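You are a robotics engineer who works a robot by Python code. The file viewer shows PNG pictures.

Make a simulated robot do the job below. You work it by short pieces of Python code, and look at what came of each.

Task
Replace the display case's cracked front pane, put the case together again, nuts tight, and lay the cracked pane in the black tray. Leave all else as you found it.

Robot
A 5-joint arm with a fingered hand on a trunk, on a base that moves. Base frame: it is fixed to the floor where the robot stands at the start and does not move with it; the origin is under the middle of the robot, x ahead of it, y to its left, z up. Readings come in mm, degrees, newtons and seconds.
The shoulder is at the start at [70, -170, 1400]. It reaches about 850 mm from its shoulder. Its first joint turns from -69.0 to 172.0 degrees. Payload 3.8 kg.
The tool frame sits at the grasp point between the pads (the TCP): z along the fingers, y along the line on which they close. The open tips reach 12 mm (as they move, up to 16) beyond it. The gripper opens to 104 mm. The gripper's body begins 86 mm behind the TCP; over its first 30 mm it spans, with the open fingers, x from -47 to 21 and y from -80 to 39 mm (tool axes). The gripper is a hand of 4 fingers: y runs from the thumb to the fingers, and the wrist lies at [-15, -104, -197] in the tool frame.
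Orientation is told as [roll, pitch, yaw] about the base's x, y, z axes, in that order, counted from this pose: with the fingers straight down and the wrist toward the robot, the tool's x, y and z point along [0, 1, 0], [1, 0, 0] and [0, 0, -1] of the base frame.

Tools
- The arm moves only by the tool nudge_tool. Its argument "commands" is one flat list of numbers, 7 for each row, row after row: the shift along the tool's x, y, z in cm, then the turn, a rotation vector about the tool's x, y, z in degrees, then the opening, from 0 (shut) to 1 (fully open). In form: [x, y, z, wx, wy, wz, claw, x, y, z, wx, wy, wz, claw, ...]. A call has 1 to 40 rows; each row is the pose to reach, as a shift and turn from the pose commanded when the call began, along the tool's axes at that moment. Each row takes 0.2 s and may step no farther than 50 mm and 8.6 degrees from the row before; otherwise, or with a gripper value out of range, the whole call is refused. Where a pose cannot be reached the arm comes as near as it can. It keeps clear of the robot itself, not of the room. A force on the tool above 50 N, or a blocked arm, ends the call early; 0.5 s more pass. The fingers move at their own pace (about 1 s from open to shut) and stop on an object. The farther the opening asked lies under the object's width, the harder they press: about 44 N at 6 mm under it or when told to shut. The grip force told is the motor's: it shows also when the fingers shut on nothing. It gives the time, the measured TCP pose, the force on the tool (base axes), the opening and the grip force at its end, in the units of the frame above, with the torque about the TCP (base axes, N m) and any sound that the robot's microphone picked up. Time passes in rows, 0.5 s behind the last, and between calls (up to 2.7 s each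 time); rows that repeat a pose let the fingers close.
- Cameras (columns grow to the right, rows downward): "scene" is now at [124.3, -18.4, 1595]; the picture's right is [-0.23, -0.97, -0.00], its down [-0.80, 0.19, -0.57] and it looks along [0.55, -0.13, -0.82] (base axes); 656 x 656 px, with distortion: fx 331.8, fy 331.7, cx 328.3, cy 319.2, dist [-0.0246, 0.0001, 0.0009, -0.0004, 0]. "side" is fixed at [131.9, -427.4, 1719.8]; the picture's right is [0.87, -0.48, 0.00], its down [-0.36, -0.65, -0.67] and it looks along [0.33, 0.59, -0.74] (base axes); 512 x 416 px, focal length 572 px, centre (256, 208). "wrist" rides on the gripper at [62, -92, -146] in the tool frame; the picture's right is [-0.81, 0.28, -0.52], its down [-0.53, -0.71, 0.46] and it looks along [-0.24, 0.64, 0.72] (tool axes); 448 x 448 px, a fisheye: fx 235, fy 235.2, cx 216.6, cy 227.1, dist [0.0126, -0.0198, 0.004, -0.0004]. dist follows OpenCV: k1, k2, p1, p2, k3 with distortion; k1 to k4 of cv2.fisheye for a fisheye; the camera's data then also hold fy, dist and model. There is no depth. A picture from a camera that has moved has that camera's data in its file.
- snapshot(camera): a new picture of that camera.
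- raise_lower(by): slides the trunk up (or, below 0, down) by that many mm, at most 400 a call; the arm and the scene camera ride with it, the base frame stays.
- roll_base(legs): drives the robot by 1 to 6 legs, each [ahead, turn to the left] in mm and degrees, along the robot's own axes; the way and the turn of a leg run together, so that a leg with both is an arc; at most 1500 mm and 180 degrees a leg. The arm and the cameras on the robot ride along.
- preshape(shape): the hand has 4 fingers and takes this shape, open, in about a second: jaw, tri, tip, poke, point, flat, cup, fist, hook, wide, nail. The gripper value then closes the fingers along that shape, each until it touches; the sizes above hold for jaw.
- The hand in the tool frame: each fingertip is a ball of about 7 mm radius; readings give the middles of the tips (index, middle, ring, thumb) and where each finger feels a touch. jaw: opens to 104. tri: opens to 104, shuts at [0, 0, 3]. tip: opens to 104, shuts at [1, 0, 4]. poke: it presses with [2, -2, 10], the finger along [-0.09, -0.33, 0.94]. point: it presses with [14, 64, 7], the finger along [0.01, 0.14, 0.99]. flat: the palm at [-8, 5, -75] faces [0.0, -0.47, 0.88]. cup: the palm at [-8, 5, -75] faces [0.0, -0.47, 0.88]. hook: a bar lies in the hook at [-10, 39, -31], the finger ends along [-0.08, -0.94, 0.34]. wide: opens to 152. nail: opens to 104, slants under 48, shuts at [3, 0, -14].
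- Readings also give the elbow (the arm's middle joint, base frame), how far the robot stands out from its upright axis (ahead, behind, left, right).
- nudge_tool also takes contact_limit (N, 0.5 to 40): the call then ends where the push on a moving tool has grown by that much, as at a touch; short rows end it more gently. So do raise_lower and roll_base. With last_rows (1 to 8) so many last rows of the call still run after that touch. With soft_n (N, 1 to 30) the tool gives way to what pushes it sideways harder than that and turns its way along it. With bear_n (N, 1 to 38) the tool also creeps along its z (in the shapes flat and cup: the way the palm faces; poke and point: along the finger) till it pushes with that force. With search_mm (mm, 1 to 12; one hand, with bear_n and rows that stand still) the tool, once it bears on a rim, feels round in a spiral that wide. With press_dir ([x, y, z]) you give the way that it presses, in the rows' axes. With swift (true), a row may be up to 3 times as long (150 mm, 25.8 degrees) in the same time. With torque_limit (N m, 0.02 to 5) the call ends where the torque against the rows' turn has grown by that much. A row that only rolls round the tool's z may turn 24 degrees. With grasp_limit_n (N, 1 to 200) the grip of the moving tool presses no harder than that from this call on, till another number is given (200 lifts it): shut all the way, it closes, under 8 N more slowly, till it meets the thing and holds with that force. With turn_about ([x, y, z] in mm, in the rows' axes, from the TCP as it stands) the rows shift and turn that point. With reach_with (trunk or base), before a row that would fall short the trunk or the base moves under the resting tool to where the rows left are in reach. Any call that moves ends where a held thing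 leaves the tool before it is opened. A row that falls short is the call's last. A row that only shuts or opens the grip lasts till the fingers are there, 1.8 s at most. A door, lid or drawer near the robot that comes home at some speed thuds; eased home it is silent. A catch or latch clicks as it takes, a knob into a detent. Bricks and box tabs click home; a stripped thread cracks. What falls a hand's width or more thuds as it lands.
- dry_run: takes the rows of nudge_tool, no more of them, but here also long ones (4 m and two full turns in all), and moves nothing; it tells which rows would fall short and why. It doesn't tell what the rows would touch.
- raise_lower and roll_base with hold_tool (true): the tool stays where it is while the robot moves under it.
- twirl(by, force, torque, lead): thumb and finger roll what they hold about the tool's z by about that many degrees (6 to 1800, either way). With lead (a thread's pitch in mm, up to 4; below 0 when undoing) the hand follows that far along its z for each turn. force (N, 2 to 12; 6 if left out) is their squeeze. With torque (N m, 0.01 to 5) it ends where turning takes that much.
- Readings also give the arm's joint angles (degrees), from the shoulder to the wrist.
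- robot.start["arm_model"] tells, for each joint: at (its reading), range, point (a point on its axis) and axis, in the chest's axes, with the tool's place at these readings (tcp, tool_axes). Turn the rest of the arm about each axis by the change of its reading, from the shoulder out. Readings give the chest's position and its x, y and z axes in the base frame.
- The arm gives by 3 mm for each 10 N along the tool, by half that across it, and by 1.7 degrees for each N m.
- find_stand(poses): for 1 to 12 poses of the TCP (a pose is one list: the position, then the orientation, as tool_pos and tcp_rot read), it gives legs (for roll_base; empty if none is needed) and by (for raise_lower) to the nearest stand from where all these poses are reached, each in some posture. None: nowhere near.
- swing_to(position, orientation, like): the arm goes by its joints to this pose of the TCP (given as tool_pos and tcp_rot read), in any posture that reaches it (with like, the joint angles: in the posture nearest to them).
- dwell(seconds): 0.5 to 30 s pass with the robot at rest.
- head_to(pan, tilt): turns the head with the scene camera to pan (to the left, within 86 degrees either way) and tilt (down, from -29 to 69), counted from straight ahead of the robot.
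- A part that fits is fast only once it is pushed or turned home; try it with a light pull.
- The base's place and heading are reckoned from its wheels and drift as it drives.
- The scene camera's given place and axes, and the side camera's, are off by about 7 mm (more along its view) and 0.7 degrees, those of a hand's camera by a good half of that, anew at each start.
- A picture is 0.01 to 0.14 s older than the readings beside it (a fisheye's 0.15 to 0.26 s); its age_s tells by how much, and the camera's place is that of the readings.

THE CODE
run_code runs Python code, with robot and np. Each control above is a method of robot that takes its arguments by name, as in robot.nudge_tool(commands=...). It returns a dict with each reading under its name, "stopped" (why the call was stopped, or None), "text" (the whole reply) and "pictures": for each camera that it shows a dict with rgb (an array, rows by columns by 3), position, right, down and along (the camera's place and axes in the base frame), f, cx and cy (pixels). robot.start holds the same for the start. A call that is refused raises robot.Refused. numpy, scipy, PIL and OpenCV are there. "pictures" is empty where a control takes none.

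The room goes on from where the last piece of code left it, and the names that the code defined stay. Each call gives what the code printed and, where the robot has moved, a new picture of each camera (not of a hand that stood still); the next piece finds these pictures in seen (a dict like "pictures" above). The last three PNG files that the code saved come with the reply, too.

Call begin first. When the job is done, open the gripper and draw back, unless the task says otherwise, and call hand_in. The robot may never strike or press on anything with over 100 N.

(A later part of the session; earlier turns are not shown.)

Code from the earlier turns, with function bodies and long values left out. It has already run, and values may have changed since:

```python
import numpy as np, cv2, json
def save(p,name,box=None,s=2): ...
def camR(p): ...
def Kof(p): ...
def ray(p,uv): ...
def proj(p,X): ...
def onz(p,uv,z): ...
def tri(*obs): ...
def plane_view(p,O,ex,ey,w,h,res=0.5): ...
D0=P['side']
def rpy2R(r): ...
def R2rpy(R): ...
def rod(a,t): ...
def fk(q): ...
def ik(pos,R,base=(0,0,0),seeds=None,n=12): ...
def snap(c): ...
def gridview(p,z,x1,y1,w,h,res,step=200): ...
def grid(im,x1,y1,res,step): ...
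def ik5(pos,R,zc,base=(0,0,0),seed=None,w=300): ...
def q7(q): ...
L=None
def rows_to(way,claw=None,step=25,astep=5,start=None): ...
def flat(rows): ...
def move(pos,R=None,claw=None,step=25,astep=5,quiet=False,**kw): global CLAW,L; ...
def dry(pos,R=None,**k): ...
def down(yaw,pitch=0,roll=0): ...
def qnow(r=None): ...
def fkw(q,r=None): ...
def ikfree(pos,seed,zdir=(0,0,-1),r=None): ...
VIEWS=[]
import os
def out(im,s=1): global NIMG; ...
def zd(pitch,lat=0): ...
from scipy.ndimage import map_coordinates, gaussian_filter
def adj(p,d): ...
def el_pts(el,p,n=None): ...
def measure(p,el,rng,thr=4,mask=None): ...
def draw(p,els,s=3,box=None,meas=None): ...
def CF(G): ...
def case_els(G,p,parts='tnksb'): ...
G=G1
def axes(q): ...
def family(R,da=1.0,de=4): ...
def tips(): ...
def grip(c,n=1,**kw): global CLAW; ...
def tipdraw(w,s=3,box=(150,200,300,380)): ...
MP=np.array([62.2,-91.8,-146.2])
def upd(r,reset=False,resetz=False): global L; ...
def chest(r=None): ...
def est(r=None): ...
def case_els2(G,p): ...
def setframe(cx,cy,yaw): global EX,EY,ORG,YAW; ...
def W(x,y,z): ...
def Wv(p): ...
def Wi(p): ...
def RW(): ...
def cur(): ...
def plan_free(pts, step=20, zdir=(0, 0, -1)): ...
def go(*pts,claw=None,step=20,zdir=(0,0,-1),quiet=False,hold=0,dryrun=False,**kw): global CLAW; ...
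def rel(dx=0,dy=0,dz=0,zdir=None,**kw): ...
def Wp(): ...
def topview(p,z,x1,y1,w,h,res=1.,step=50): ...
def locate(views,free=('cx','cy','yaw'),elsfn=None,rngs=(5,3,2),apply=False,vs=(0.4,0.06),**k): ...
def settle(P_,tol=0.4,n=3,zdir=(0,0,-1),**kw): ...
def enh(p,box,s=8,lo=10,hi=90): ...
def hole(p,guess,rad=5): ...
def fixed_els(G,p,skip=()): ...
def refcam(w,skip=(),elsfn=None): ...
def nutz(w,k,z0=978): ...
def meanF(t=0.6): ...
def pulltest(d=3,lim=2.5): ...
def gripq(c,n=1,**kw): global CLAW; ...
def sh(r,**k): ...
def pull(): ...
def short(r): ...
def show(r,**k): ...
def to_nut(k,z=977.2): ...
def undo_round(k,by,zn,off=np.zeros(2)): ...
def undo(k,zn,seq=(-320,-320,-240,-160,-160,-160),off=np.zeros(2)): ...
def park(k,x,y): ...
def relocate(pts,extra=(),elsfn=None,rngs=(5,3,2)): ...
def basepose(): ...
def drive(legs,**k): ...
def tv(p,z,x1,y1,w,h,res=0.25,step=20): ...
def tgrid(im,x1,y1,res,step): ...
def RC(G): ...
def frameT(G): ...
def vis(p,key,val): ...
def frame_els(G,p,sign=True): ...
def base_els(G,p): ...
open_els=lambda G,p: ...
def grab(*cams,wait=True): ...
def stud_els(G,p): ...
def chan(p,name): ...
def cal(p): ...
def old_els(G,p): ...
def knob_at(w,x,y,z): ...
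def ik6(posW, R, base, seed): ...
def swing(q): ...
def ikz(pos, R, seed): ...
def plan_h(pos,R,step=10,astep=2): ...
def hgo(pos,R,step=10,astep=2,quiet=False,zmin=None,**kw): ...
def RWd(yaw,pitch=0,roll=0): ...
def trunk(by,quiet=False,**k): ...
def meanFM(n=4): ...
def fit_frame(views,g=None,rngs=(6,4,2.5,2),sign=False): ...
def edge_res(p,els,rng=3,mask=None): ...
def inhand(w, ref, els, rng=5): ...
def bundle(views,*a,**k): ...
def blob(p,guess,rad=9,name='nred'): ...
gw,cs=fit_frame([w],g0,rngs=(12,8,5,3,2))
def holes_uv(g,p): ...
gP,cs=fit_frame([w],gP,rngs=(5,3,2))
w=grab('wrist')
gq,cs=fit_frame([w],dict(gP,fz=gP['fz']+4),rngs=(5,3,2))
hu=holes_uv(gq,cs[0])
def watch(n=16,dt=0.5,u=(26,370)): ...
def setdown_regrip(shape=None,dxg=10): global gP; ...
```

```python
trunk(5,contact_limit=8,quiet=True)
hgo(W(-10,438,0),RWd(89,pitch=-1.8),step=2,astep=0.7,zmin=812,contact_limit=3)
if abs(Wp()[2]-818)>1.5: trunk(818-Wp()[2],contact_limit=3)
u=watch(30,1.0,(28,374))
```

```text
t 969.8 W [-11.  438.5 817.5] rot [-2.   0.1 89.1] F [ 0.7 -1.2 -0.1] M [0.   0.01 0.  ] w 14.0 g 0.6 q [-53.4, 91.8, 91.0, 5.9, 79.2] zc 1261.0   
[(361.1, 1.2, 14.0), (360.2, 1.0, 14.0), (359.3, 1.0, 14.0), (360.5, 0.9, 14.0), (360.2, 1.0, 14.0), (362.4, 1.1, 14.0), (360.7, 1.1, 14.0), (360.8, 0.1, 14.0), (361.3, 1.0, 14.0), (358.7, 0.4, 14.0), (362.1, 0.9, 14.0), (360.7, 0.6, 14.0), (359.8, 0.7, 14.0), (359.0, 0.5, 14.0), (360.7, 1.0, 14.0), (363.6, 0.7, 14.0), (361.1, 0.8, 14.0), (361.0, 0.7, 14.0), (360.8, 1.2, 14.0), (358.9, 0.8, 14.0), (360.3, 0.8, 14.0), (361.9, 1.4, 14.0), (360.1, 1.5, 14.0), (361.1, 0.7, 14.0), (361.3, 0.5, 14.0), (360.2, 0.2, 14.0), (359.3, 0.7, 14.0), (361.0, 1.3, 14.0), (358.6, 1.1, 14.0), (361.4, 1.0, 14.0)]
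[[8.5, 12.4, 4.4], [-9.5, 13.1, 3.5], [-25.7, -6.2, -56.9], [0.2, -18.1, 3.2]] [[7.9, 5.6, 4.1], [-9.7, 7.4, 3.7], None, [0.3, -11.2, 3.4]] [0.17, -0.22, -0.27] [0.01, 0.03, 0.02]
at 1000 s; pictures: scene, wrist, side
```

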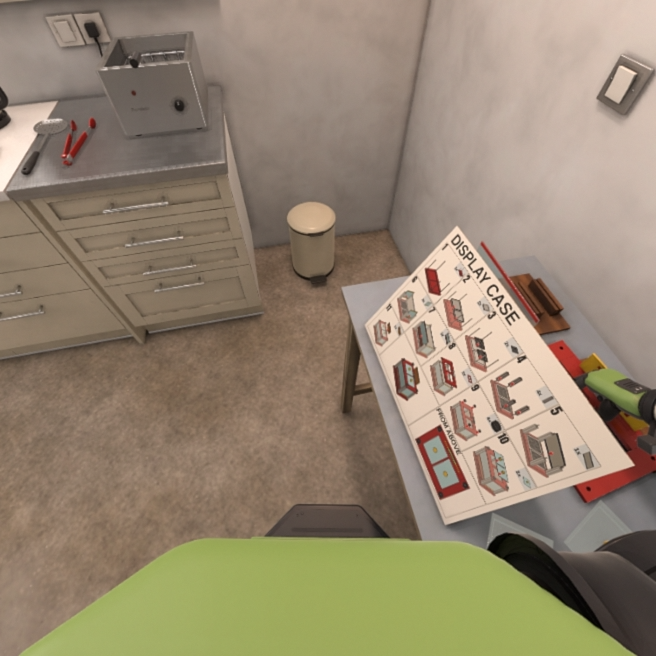

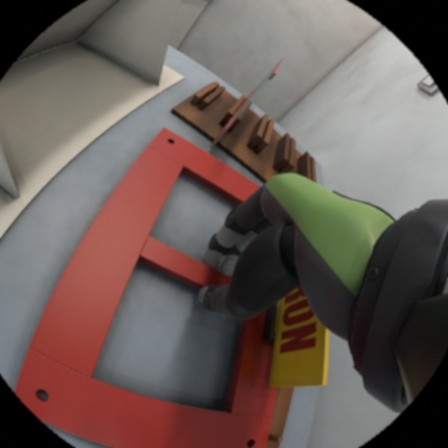

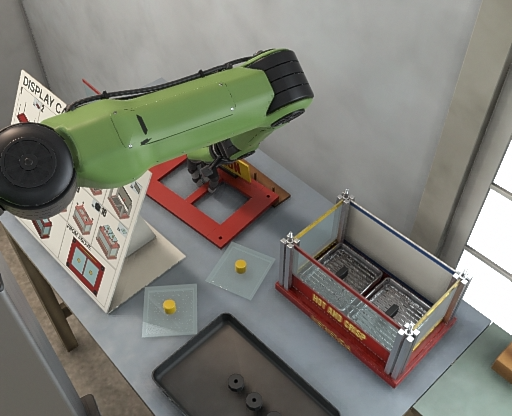

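```python
def regrip(shape=None,dxg=10,z=813.6):
    global gP
    gripq(0.42,n=2); trunk(836-Wp()[2],quiet=True)
    if shape: show(robot.preshape(shape=shape),quiet=True); gripq(0.42)
    w=grab('wrist'); gP,cs=fit_frame([w],gP,rngs=(12,8,5,3,2))
    a=np.radians(gP['frz']); hgo(W(gP['fx']+dxg*np.cos(a),gP['fy']+0.8+dxg*np.sin(a),0),RWd(90+gP['frz'],pitch=-1.8),step=4,astep=1,quiet=True)
    trunk(z-Wp()[2],contact_limit=2)
regrip()
grip(0,n=4,grasp_limit_n=200); print(L.get('touch'),L['fingertips'])
trunk(5,contact_limit=8)
u=watch(4,0.5,(28,374))
if L['width']>5 and L['mean force'][2]<-1.5:
    hgo(W(-10,438,0),RWd(89,pitch=-1.8),step=2,astep=0.7,zmin=812,contact_limit=3)
    u=watch(30,1.0,u)
```

```text
frame [ -20.92  433.92 -145.89   -0.32   -1.16    4.26] tool [-11.3 438.4 836. ]
t 1006.4 W [-10.6 436.  813.4] rot [-2.  -0.1 94.2] F [-0.1 -0.6 -0.3] M [-0.   -0.01 -0.03] w 41.3 g 0.0 q [-53.7, 92.2, 88.9, 11.0, 75.5] zc 1255.5   
t 1008.5 W [-10.6 435.8 813.4] rot [-2.  -0.2 94.2] F [-0.3 -1.1 -0.3] M [0.06 0.02 0.  ] w 7.3 g 43.8 q [-53.6, 92.0, 88.9, 11.0, 75.3] zc 1255.6   {'mean force': [0.15, -0.22, 0.05]}
[[9.0, 7.7, 3.8], [-9.2, 7.8, 4.4], None, [0.2, -10.0, 1.5]] [[8.6, 12.2, 3.9], [-8.3, 12.1, 4.1], [-25.5, -6.8, -64.4], [0.2, -14.5, 2.0]]
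t 1009.3 W [-10.1 435.6 818.5] rot [-2.  -0.1 94.2] F [ 0.3  0.1 -2.5] M [-0.04  0.   -0.03] w 7.0 g 43.9 q [-53.7, 92.1, 88.8, 11.1, 75.4] zc 1259.1   
[(375.0, 43.9, 7.0), (375.0, 44.3, 7.0), (375.0, 44.4, 7.0), (376.0, 44.4, 7.0)]
[[8.6, 12.2, 3.9], [-8.3, 12.1, 4.1], [-24.5, -4.7, -65.9], [0.2, -14.5, 2.0]] [[9.0, 7.9, 3.9], [-8.4, 8.9, 3.7], None, [0.0, -9.7, 2.2]] [-0.07, -0.13, -2.3] [-0.01, 0.02, 0.01]
t 1013.3 W [ -9.4 437.4 816.2] rot [-1.7 -0.  89.1] F [ 0.1  0.2 -2.6] M [0.01 0.01 0.01] w 7.0 g 44.1 q [-53.4, 91.6, 90.4, 6.8, 79.2] zc 1259.0   
[(377.1, 44.1, 7.0), (367.4, 43.9, 6.6), (367.4, 43.2, 6.6), (370.1, 43.7, 6.8), (370.1, 44.2, 6.8), (370.1, 44.5, 6.8), (370.1, 44.0, 6.8), (370.1, 44.0, 6.8), (370.0, 43.7, 6.8), (374.9, 43.5, 6.8), (374.9, 43.6, 6.8), (374.9, 44.1, 6.8), (374.9, 44.5, 6.8), (374.9, 44.0, 6.8), (374.9, 43.7, 6.8), (374.9, 43.5, 6.8), (374.9, 43.8, 6.8), (374.9, 43.9, 6.8), (374.9, 44.2, 6.8), (374.9, 44.4, 6.8), (374.4, 44.2, 6.3), (374.3, 44.1, 6.3), (374.4, 43.2, 6.3), (374.3, 44.5, 6.3), (374.3, 44.1, 6.3), (374.4, 43.8, 6.3), (376.1, 44.3, 6.3), (376.1, 43.9, 6.3), (376.2, 44.2, 6.3), (376.2, 44.0, 6.3)]
[[9.1, 11.6, 3.9], [-8.2, 11.7, 3.5], [-24.5, -4.7, -65.9], [0.9, -14.6, 2.0]] [[8.5, 7.9, 4.1], [-7.6, 8.2, 4.4], None, [1.4, -10.1, 3.7]] [0.21, -0.04, -2.4] [0.03, 0.0, -0.02]
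at 1043 s; pictures: scene, wrist, side
```

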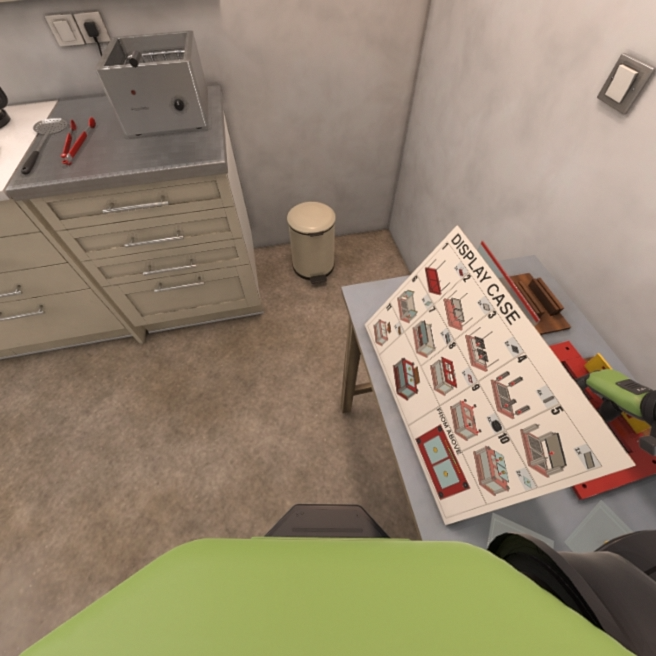

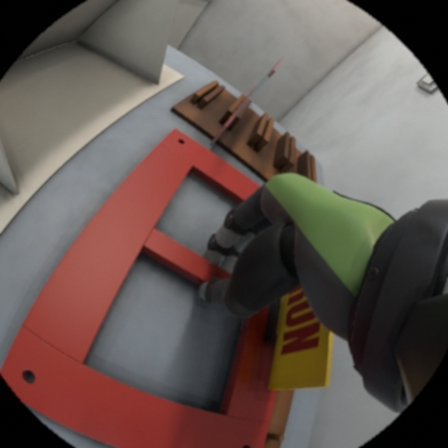

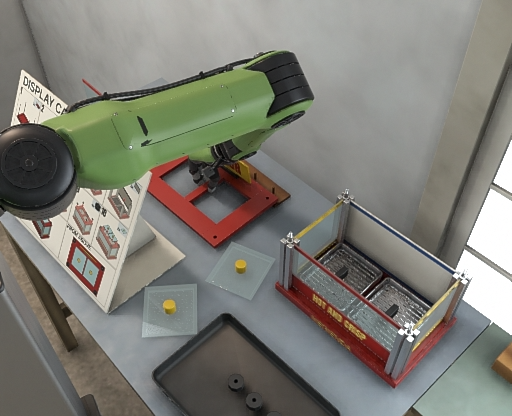

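```python
trunk(813.5-Wp()[2],contact_limit=4,quiet=True)
gP=dict(gP,frz=0,fx=-20,fy=436)
regrip('jaw',dxg=6)
grip(0,n=4,grasp_limit_n=200); print(L.get('touch'),L['fingertips'])
trunk(4,contact_limit=8)
w=grab('wrist'); gq,cs=fit_frame([w],dict(gP,fz=gP['fz']+3),rngs=(12,8,5,3,2))
u=watch(30,1.0,holes_uv(gq,cs[0])[0])
```

```text
frame [ -19.15  434.71 -146.63   -0.33   -1.11    0.07] tool [ -9.3 437.4 836. ]
t 1052.4 W [-13.4 435.8 812.9] rot [-1.7  0.  89.7] F [ 0.6 -0.2  0.1] M [0. 0. 0.] w 41.8 g 0.1 q [-53.5, 91.3, 90.9, 6.6, 78.4] zc 1258.4   
t 1054.6 W [-13.3 435.8 813.1] rot [-1.6 -0.1 89.8] F [-0.4  0.6  0.2] M [0.05 0.01 0.06] w 8.2 g 44.3 q [-53.4, 91.2, 90.8, 6.8, 78.3] zc 1258.6   {'mean force': [-0.11, 0.11, 0.07]}
[[6.3, 8.6, 4.3], [-11.1, 7.1, 3.0], [-27.4, 4.9, 0.5], [1.9, -9.3, 1.9]] [[5.8, 12.4, 3.6], [-11.9, 11.3, 3.2], [-28.0, 10.1, 0.2], [1.7, -13.2, 1.7]]
t 1055.7 W [-13.9 435.9 817. ] rot [-1.7  0.  89.7] F [-0.8 -0.1 -2.3] M [ 0.02 -0.01  0.  ] w 8.2 g 43.9 q [-53.5, 91.3, 90.9, 6.6, 78.4] zc 1261.2   
frame [ -19.58  436.28 -143.78   -1.07   -1.5    -9.15] tool [-13.8 436.4 817.4]
[(340.2, 43.9, 7.2), (347.7, 43.5, 7.4), (347.7, 44.2, 7.4), (355.1, 44.4, 7.4), (355.2, 43.7, 7.4), (362.3, 43.9, 7.1), (364.1, 43.8, 7.1), (364.2, 44.3, 7.0), (368.8, 43.5, 6.4), (367.5, 44.2, 6.5), (367.4, 44.2, 6.9), (365.2, 44.1, 6.9), (365.2, 43.9, 6.9), (365.2, 43.7, 6.9), (359.7, 44.2, 7.0), (359.7, 44.4, 7.0), (359.7, 43.6, 7.0), (359.7, 44.2, 7.0), (359.8, 44.2, 7.0), (361.1, 44.5, 7.0), (361.1, 44.1, 7.0), (361.1, 43.9, 7.7), (368.3, 44.1, 7.5), (363.8, 43.8, 7.0), (364.4, 43.7, 7.5), (362.0, 44.3, 7.7), (362.0, 44.2, 7.7), (354.0, 43.7, 7.8), (357.7, 44.2, 7.8), (359.3, 43.7, 7.8)]
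[[6.5, 12.2, 4.5], [-8.2, 12.4, 1.7], [-27.0, 12.3, -0.4], [1.1, -14.8, 3.0]] [[7.3, 8.7, 3.9], [-9.0, 6.9, 2.4], [-27.2, 5.6, -1.1], [1.5, -9.2, 3.4]] [0.03, 0.31, -2.77] [-0.01, 0.04, 0.0]
at 1086 s; pictures: scene, wrist, side
```

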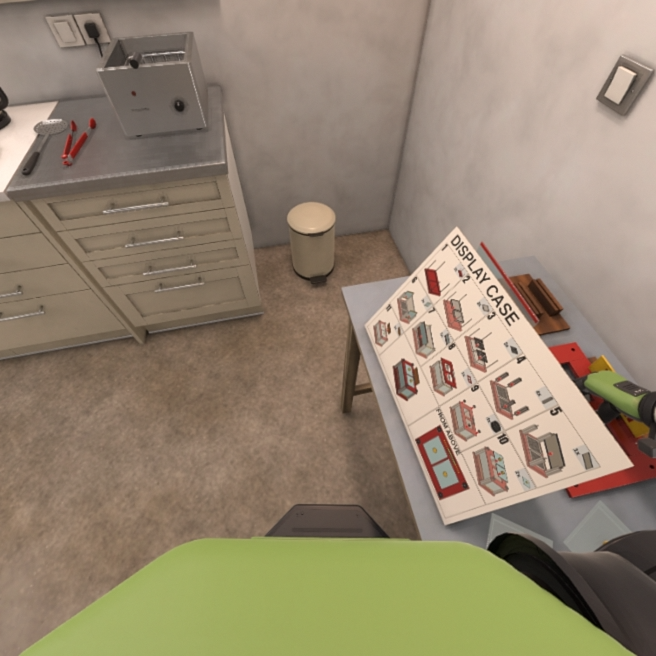

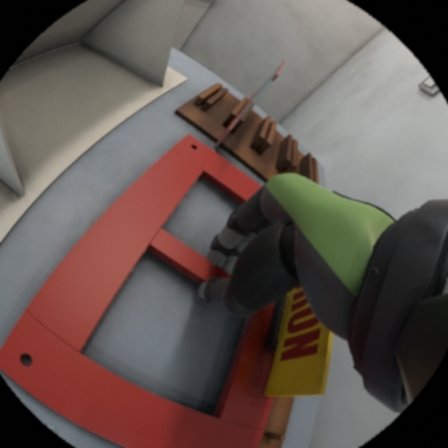

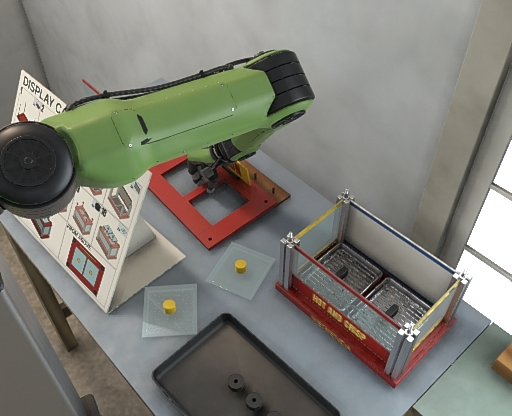

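```python
w=grab('wrist'); gq,cs=fit_frame([w],dict(gq,frz=-5),rngs=(12,8,5,3,2))
dy=-1.0-gq['frz']
hgo(W(Wp()[0]+(-19-gq['fx']),Wp()[1]+(436-gq['fy']),0),RWd(89.7+np.clip(dy,-6,6),pitch=-1.8),step=2,astep=1,zmin=813,contact_limit=3)
trunk(812.5-Wp()[2],contact_limit=3.5)
gripq(0.42,n=2); trunk(836-Wp()[2],quiet=True)
w=grab('wrist'); gP,cs=fit_frame([w],dict(gP,frz=-1),rngs=(12,8,5,3,2))
trunk(1484-basepose()[2],quiet=True)
w,d=grab('wrist','side')
out(np.hstack([cv2.resize(x['rgb'][80:350,60:330],None,fx=3,fy=3,interpolation=cv2.INTER_CUBIC) for x in (D0,d)]))
```

```text
frame [ -19.97  434.81 -144.39   -0.39   -2.97   -4.46] tool [-13.9 436.  816.5]
t 1087.8 W [-12.2 437.2 819.9] rot [-2.   0.1 93.2] F [-0.8 -0.2 -2.4] M [-0.    0.02  0.02] w 7.8 g 43.5 q [-53.7, 92.2, 89.6, 9.8, 76.3] zc 1261.3   
t 1088.8 W [-12.1 437.  813.1] rot [-1.9  0.  93.2] F [-0.2 -0.  -2.3] M [0.04 0.05 0.04] w 7.8 g 43.9 q [-53.7, 92.2, 89.6, 9.8, 76.4] zc 1255.3   
frame [ -17.66  434.54 -146.67   -0.21   -1.31   -0.33] tool [-12.  437.1 835.9]
at 1095 s; pictures: scene, wrist, side, i56.png
```

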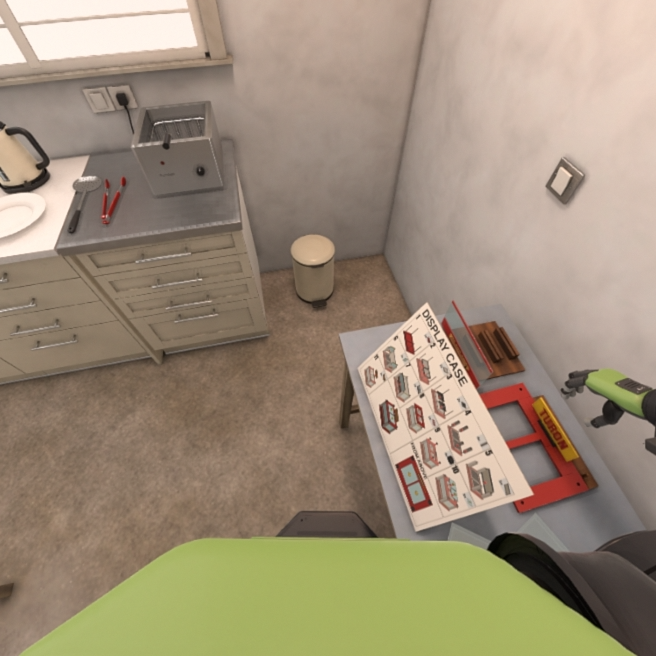

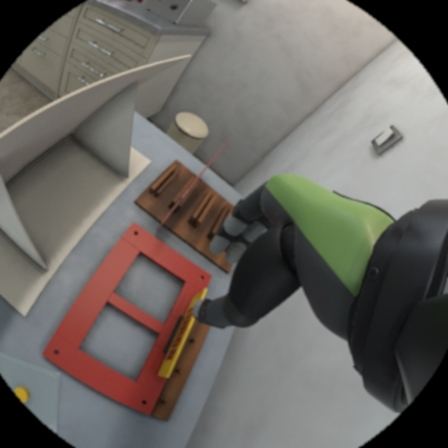

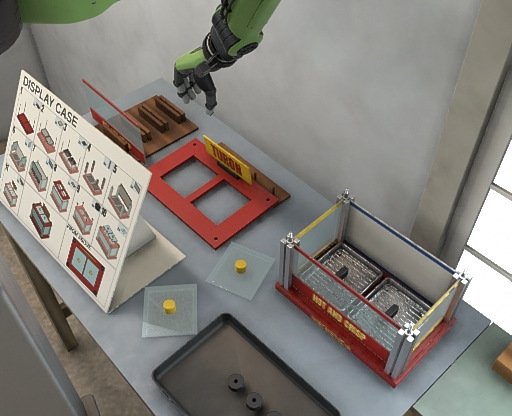

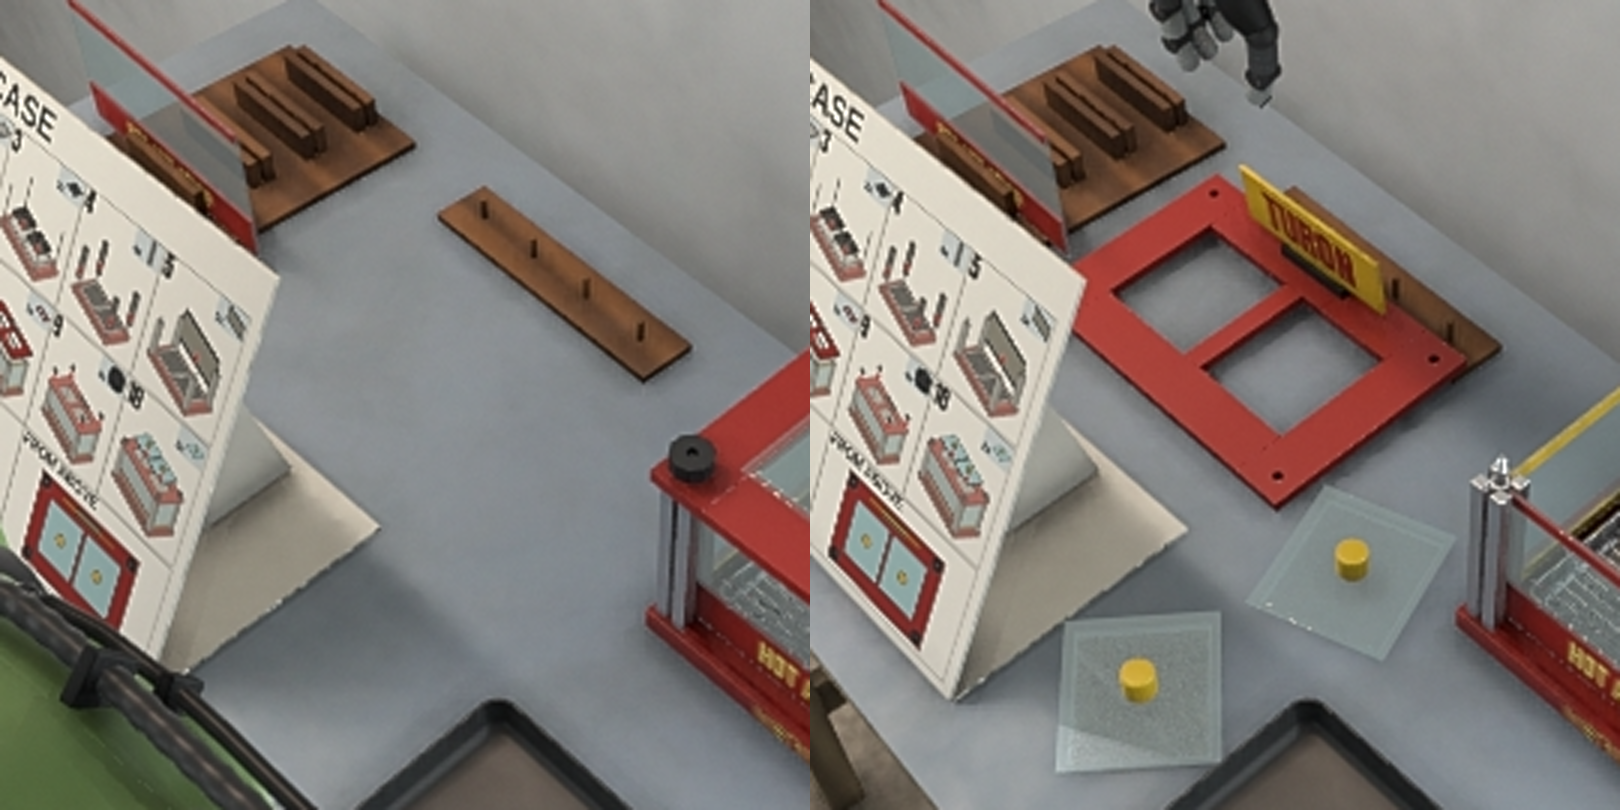

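```python
def shift(a,b,box):
    A=a['rgb'][box[1]:box[3],box[0]:box[2]].astype(np.float32).mean(2); B=b['rgb'][box[1]:box[3],box[0]:box[2]].astype(np.float32).mean(2)
    try:
        cc,M=cv2.findTransformECC(A,B,np.eye(2,3,dtype=np.float32),cv2.MOTION_TRANSLATION,(3,50,1e-4),None,3); return M[:,2].round(2).tolist(),round(cc,2)
    except Exception as e: return None
for v in VIEWS:
    if v['cam']=='side': print(v['L']['time_s'],shift(D0,v,(165,245,195,270)),shift(D0,v,(62,235,115,300)))
print(sorted(os.listdir('pics'))[-12:],len(os.listdir('pics')))
```

```text
23.1 ([0.019999999552965164, -0.009999999776482582], 1.0) None
27.9 ([0.05000000074505806, 0.029999999329447746], 1.0) None
65.8 ([0.05000000074505806, 0.07999999821186066], 1.0) None
457.4 None None
599.4 ([-0.1899999976158142, -0.1599999964237213], 0.9) ([-5.880000114440918, 5.190000057220459], 0.54)
684.4 ([-1.559999942779541, 0.5799999833106995], 0.86) ([-1.340000033378601, -0.05000000074505806], 0.64)
721.6 ([-1.7300000190734863, 0.4099999964237213], 0.84) ([-1.340000033378601, -0.05999999865889549], 0.63)
742.5 None ([0.7900000214576721, -1.0299999713897705], 0.35)
765.6 ([-0.9700000286102295, 0.5600000023841858], 1.0) ([-1.350000023841858, -0.03999999910593033], 0.65)
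782.8 ([-1.0, 0.550000011920929], 1.0) ([-1.3799999952316284, -0.05000000074505806], 0.65)
785.7 ([-1.0700000524520874, 0.5099999904632568], 0.99) ([-1.3799999952316284, -0.05000000074505806], 0.65)
787.7 ([-1.0700000524520874, 0.49000000953674316], 0.99) ([-1.350000023841858, -0.05000000074505806], 0.64)
789.6 ([-1.0, 0.5199999809265137], 1.0) ([-1.3600000143051147, -0.03999999910593033], 0.64)
791.4 ([-0.9900000095367432, 0.5199999809265137], 1.0) ([-1.3600000143051147, -0.03999999910593033], 0.65)
796.2 ([-1.0499999523162842, 0.6399999856948853], 0.94) ([-1.3899999856948853, -0.05000000074505806], 0.65)
806.8 ([-1.0700000524520874, 0.6499999761581421], 0.94) ([-1.3700000047683716, -0.05000000074505806], 0.65)
809.2 ([-1.0499999523162842, 0.6200000047683716], 0.95) ([-1.3700000047683716, -0.05000000074505806], 0.65)
811.8 ([-0.9599999785423279, 0.5400000214576721], 1.0) ([-1.3700000047683716, -0.03999999910593033], 0.65)
814.3 ([-1.100000023841858, 0.6200000047683716], 0.95) ([-1.3700000047683716, -0.03999999910593033], 0.65)
817.3 ([-1.100000023841858, 0.6000000238418579], 0.94) ([-1.3799999952316284, -0.05000000074505806], 0.65)
836.3 ([-0.8199999928474426, 0.6399999856948853], 0.99) ([-1.3700000047683716, -0.03999999910593033], 0.65)
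850.5 ([-0.7799999713897705, 0.7300000190734863], 0.99) ([-1.3700000047683716, -0.05999999865889549], 0.65)
861.6 ([-0.7900000214576721, 0.7300000190734863], 0.99) ([-1.3600000143051147, -0.05000000074505806], 0.65)
885.7 ([-0.7900000214576721, 0.6899999976158142], 0.99) ([-1.3600000143051147, -0.05000000074505806], 0.65)
1095.3 ([-0.8299999833106995, 0.6700000166893005], 0.99) ([-1.3700000047683716, -0.05000000074505806], 0.65)
['982_side.json', '982_side.png', '982_wrist.json', '982_wrist.png', '989_wrist.json', '989_wrist.png', '995_wrist.json', '995_wrist.png', '997_wrist.json', '997_wrist.png', '999_wrist.json', '999_wrist.png'] 1116
at 1095 s; pictures: none, as the robot has not moved
```

```python
QSET=qnow().copy(); print(QSET)
drive([[0,-basepose()[1]]])
qb=np.array([-3.9,21.2,130.5,-95.3,37.1]); qa=qnow()
def simpath(qa,qb,n=9):
    for t in np.linspace(0,1,n):
        p_,R_,pts=fkw(qa+(qb-qa)*t); print(Wi(p_).round(),Wi(pts[2]).round(),Wi(pts[3]).round(),Wi(p_+R_@MP).round())
simpath(qa,qb)
```

```text
[-53.8  92.4  89.5  10.   76.5]
t 1099.0 W [-227.  -284.2 1042.8] rot [-1.7  0.1 18.4] F [-0.3  0.6 -0.7] M [ 0.01 -0.02 -0.01] w 43.6 g 0.1 q [-53.7, 92.5, 89.5, 10.1, 76.5] zc 1482.9   
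   base (array([-589.3,  216.3]), np.float64(-0.12), np.float64(1483.6))
[-226. -284. 1043.] [-491. -292. 1469.] [-322. -325. 1241.] [-334. -249. 1188.]
[-215. -285. 1038.] [-528. -291. 1436.] [-336. -298. 1226.] [-331. -225. 1167.]
[-204. -277. 1036.] [-557. -281. 1397.] [-340. -263. 1213.] [-320. -195. 1152.]
[-195. -261. 1036.] [-576. -263. 1353.] [-335. -223. 1206.] [-303. -160. 1145.]
[-186. -236. 1039.] [-584. -237. 1307.] [-323. -180. 1207.] [-282. -122. 1146.]
[-179. -201. 1046.] [-580. -205. 1262.] [-307. -136. 1217.] [-260.  -81. 1158.]
[-173. -159. 1058.] [-566. -167. 1222.] [-291.  -94. 1237.] [-241.  -39. 1180.]
[-169. -110. 1077.] [-543. -123. 1189.] [-277.  -54. 1265.] [-226.    3. 1211.]
[-169.  -56. 1103.] [-512.  -76. 1166.] [-267.  -18. 1300.] [-218.   43. 1249.]
at 1099 s; pictures: scene, wrist, side
```

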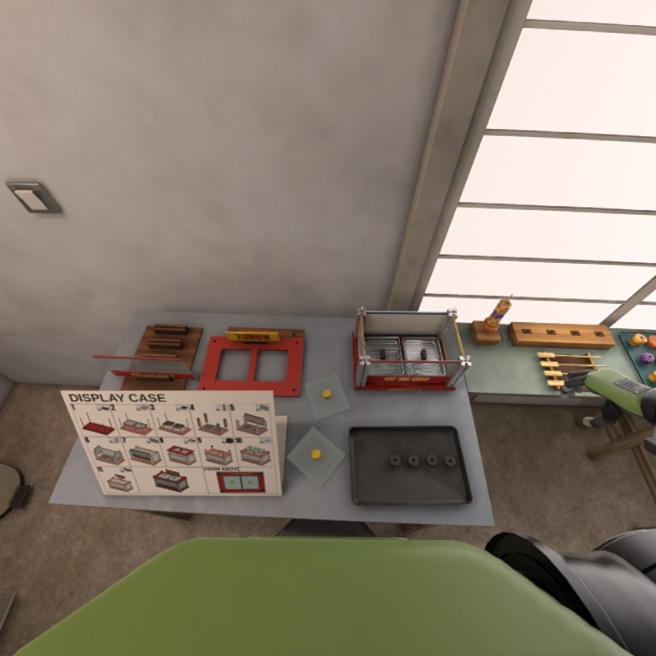

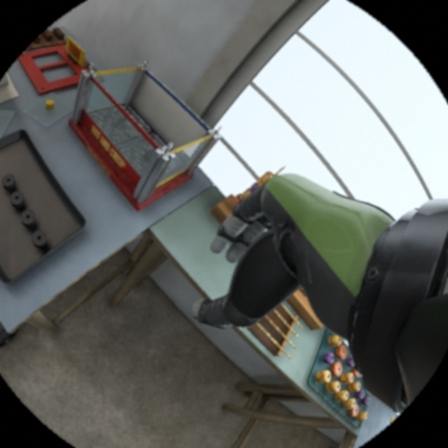

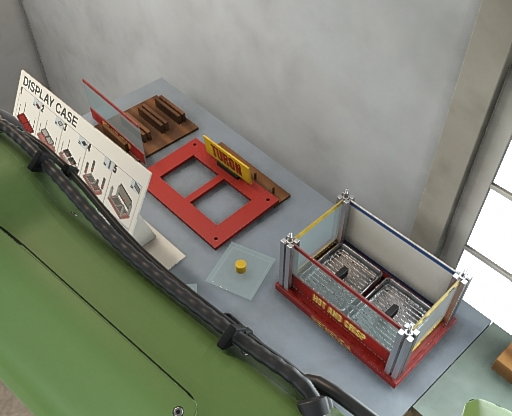

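```python
swing(qb)
go(W(-180,40,1100),quiet=True)
def park_base(x,y,h,ang=15,minback=0):
    (bx,by),bh,_=basepose()
    c,s_=np.cos(np.radians(h)),np.sin(np.radians(h)); dx=(x-bx)*c+(y-by)*s_; dy=-(x-bx)*s_+(y-by)*c
    a=np.radians(ang)*np.sign(dy)
    # reverse l1 along -a, forward l2 along +a
    l1=(dy/np.sin(a)-dx/np.cos(a))/2; l2=(dy/np.sin(a)+dx/np.cos(a))/2
    legs=[[0,h-np.degrees(a)-bh],[-l1,0],[0,2*np.degrees(a)],[l2,0],[0,-np.degrees(a)]]
    print('legs',np.round(legs,1).tolist()); return drive([[float(a),float(b)] for a,b in legs])
park_base(-610,154.4,0)
OVW=[]
for P_ in [(-150,-60,1050),(-90,-110,1010),(-75,-10,1010),(-100,40,1010),(-30,-60,1040),(-170,-40,980)]:
    go(W(*P_),quiet=True); OVW.append(grab('wrist'))
go(W(-170,0,1040),quiet=True)
out(np.vstack([np.hstack([cv2.resize(v['rgb'][60:400,0:340],None,fx=2.6,fy=2.6,interpolation=cv2.INTER_CUBIC) for v in OVW[i:i+2]]) for i in (1,3)]))
out(OVW[5]['rgb'][60:340,0:320],5)
```

```text
t 1102.1 W [-168.8  -55.4 1103.6] rot [  0.2  -0.2 -29.5] F [-0.5 -0.1 -0.2] M [ 0.01 -0.    0.  ] w 43.6 g 0.0 q [-4.0, 21.2, 130.7, -95.1, 37.0] zc 1482.9   
legs [[0.0, 15.1], [-130.6, 0.0], [0.0, -30.0], [109.4, 0.0], [0.0, 15.0]]
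t 1109.1 W [-199.8  -18.6 1100.4] rot [ 0.1  0.1 -5.2] F [-0.2  0.4  0.5] M [-0.01  0.01  0.  ] w 43.6 g 0.1 q [-5.6, 4.3, 134.6, -92.3, 7.3] zc 1484.0   
   base (array([-610.6,  155.3]), np.float64(0.21), np.float64(1483.4))
at 1123 s; pictures: scene, wrist, side, i57.png, i58.png
```

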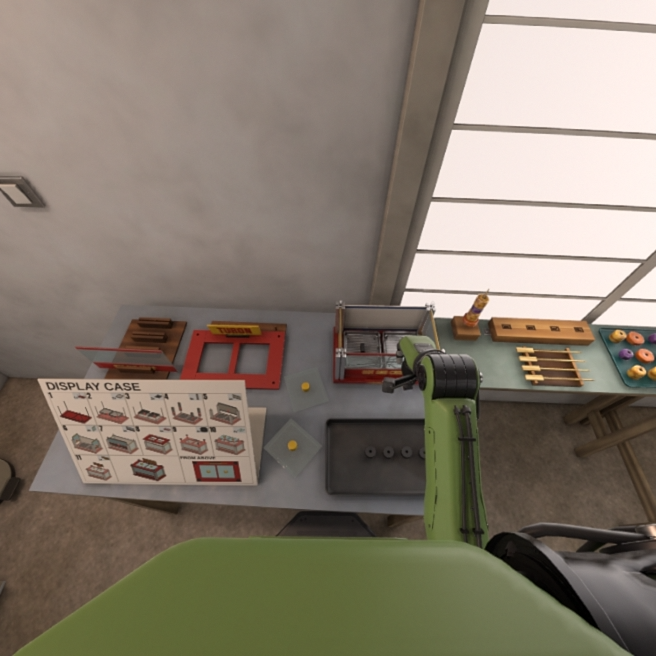

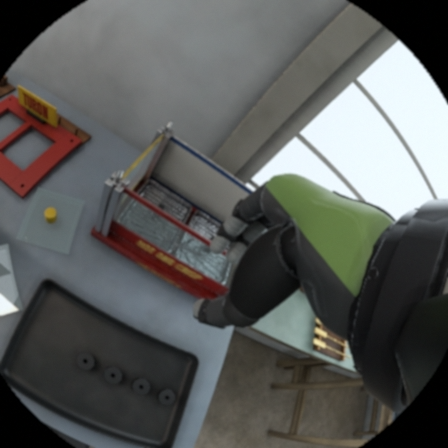

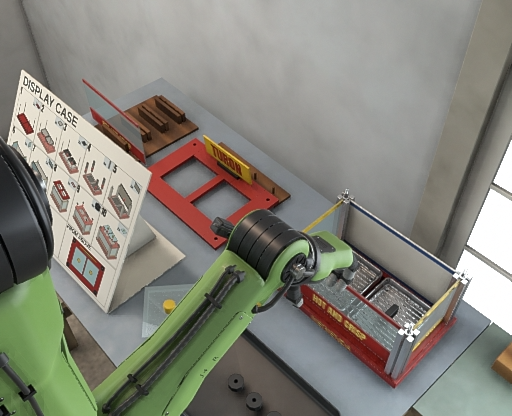

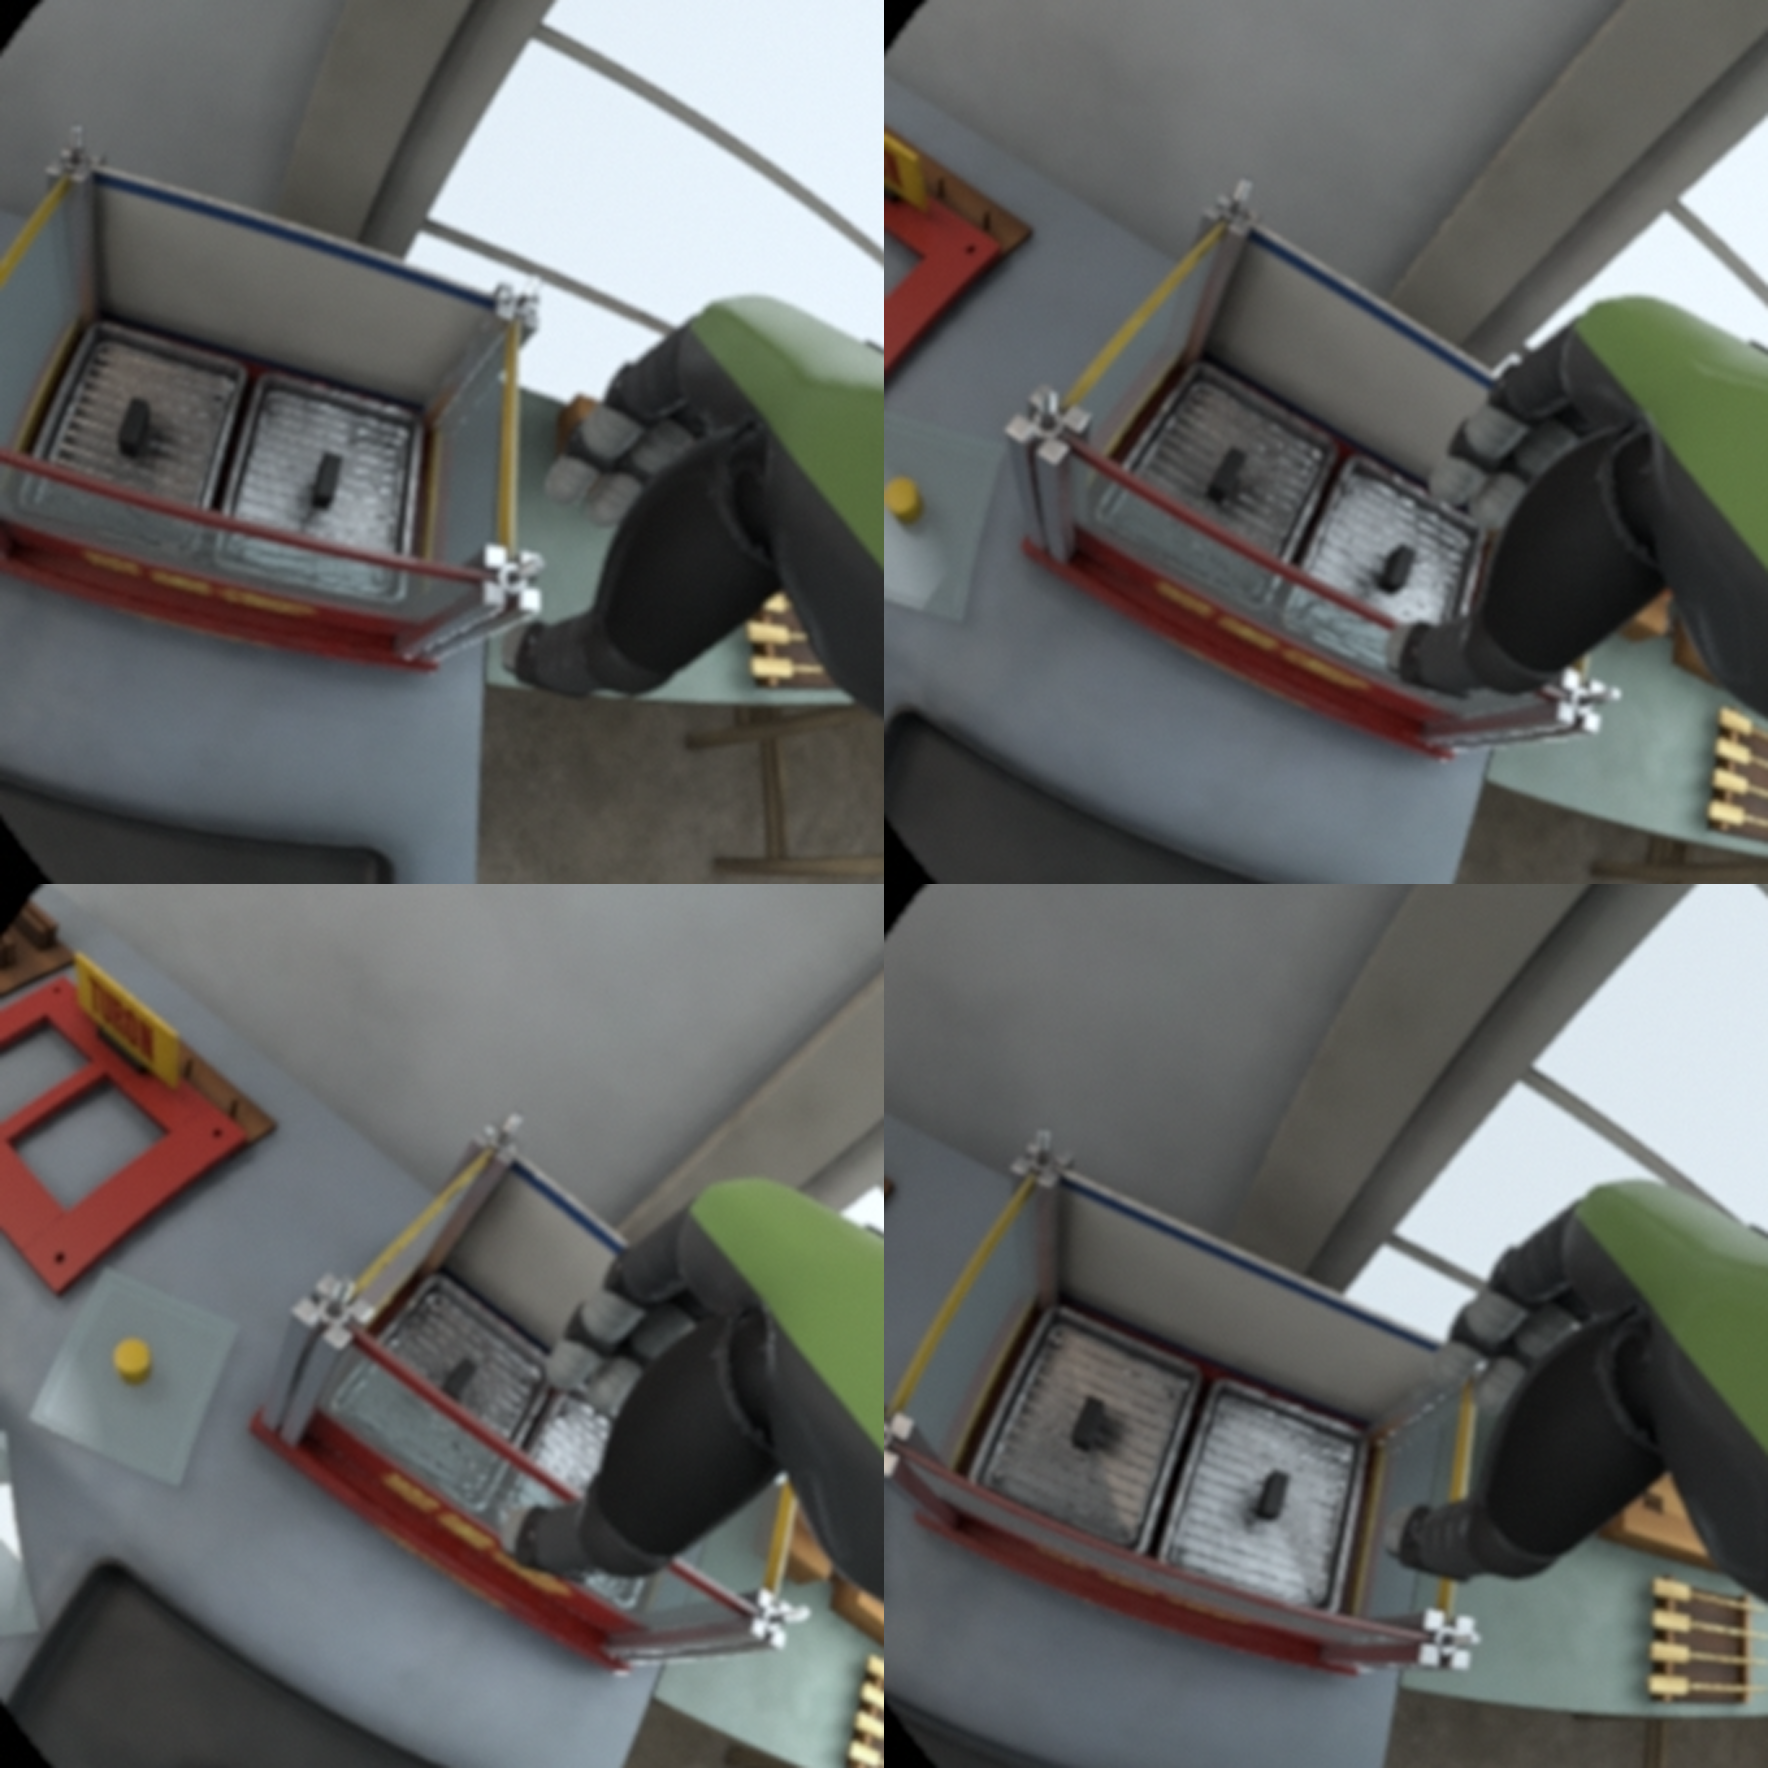

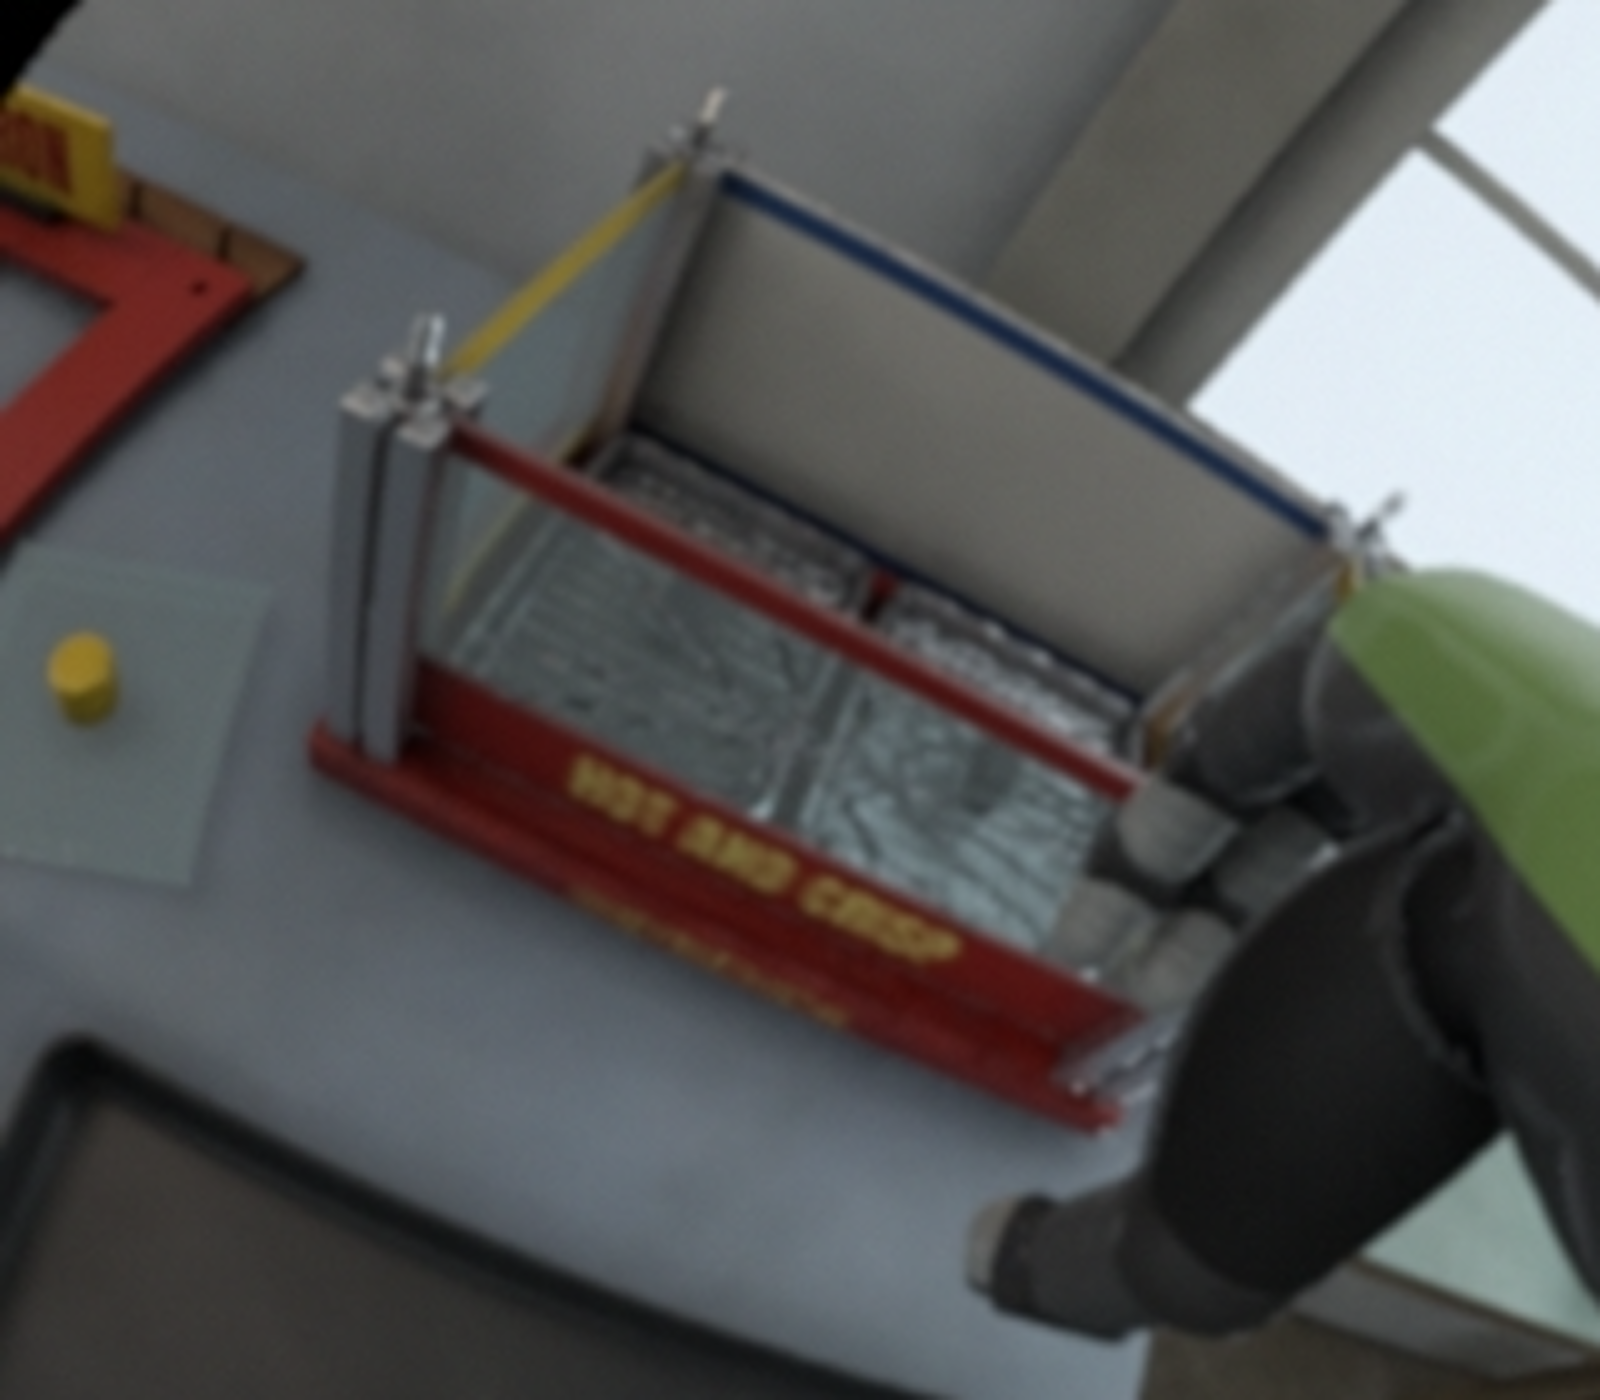

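```python
_chan2=chan
def chan(p,name):
    if name in('blue','redn'):
        ch=p.setdefault('ch',{})
        if name not in ch:
            f=p['rgb'].astype(float); r,g,b=f[...,0],f[...,1],f[...,2]
            ch[name]=gaussian_filter(b-r if name=='blue' else 120*(r-(g+b)/2)/(r+g+b+30),0.5)
        return ch[name]
    return _chan2(p,name)
G.update(zy=950,hy=8,yy=125,ty=2,zbl=950,hb=8,xb=73,px=-75,pz=950,ph=8,pt=2)
def strip(G,p,key,A,B,n,zt,h,t,ch,cnt=12):
    # a band on top of a pane: A,B ends of the centre line, n = horizontal normal
    C=CF(G); c=RC(G).T@(p['position']-C(0,0,0)); A=np.array(A,float);B=np.array(B,float);n=np.array(n,float); E=[]
    dist=(c[:2]-A)@n; side=vis(p,key,0 if abs(dist)<t else np.sign(dist))
    if side==0: ed=[(t,zt),(-t,zt)]
    else: ed=[(side*t,zt-h),(-side*t,zt)]
    for i,(o,z) in enumerate(ed):
        o2,z2=ed[1-i]; E.append(('seg',C(*(A+o*n),z),C(*(B+o*n),z),C(*(A+o2*n),z2),ch,cnt))
    return E
def shell_els(G,p,pane=False):
    E=base_els(G,p)
    for sg in (1,-1): E+=strip(G,p,f'y{sg}',(-50,sg*G['yy']),(50,sg*G['yy']),(0,1),G['zy'],G['hy'],G['ty'],'yel2',10)
    C=CF(G)
    E.append(('seg',C(G['xb'],-95,G['zbl']),C(G['xb'],95,G['zbl']),C(G['xb'],0,900),'blue',14))
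    E.append(('seg',C(G['xb'],-95,G['zbl']-G['hb']),C(G['xb'],95,G['zbl']-G['hb']),C(G['xb'],0,990),'blue',14))
    if pane: E+=strip(G,p,'fp',(G['px'],-100),(G['px'],100),(1,0),G['pz'],G['ph'],G['pt'],'red',16)
    return E
d=grab('side')
G8,_,D8,cs=bundle(OVW,G,'cx cy yaw zy hy yy ty zbl hb xb px pz ph pt'.split(),lambda G,p:shell_els(G,p,True),rngs=(7,5,3,2),vs=(0.4,0.07))
print(Wi([G8['cx'],G8['cy'],0]),G8['yaw']-YAW,D8)
Gold=dict(G); G.update(G8); setframe(G['cx'],G['cy'],G['yaw']); print(basepose())
out(np.vstack([np.hstack([draw(cs[i],shell_els(G,cs[i],True),2.6,(0,60,340,400)) for i in ii]) for ii in ((1,2),(4,5))]))
out(np.vstack([np.hstack([tv(cs[i],954.3,-45,y1,60,60,0.15,5) for i in (0,1,2,3)]) for y1 in (155,-95)]))
```

```text
{'cx': '591.04±0.31', 'cy': '-7.58±0.34', 'yaw': '15.17±0.07', 'zy': '949.18±1.81', 'hy': '4.98±1.29', 'yy': '124.86±0.89', 'ty': '2.13±0.29', 'zbl': '953.64±1.02', 'hb': '7.60±0.28', 'xb': '69.91±1.20', 'px': '-77.12±0.45', 'pz': '951.41±0.84', 'ph': '5.87±0.72', 'pt': '1.78±0.18'}
n,med [(105, 0.13), (102, 0.18), (74, 0.11), (70, 0.11), (77, 0.14), (92, 0.11)]
[-0.04  4.01  0.  ] -0.05737848067726681 [[-0.14  0.13 -0.12 -0.04 -0.04 -0.03]
 [-0.22 -0.02  0.34 -0.01 -0.01  0.  ]
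 [ 0.02 -0.32 -0.03  0.06  0.01  0.02]
 [ 0.1   0.09 -0.04 -0.02  0.01 -0.02]
 [ 0.15 -0.08 -0.13  0.01  0.02  0.01]
 [ 0.02  0.26  0.02 -0.04  0.01  0.01]]
(array([-610.4,  151.7]), np.float64(0.26), np.float64(1483.2))
at 1123 s; pictures: scene, wrist, side, i59.png, i60.png
```

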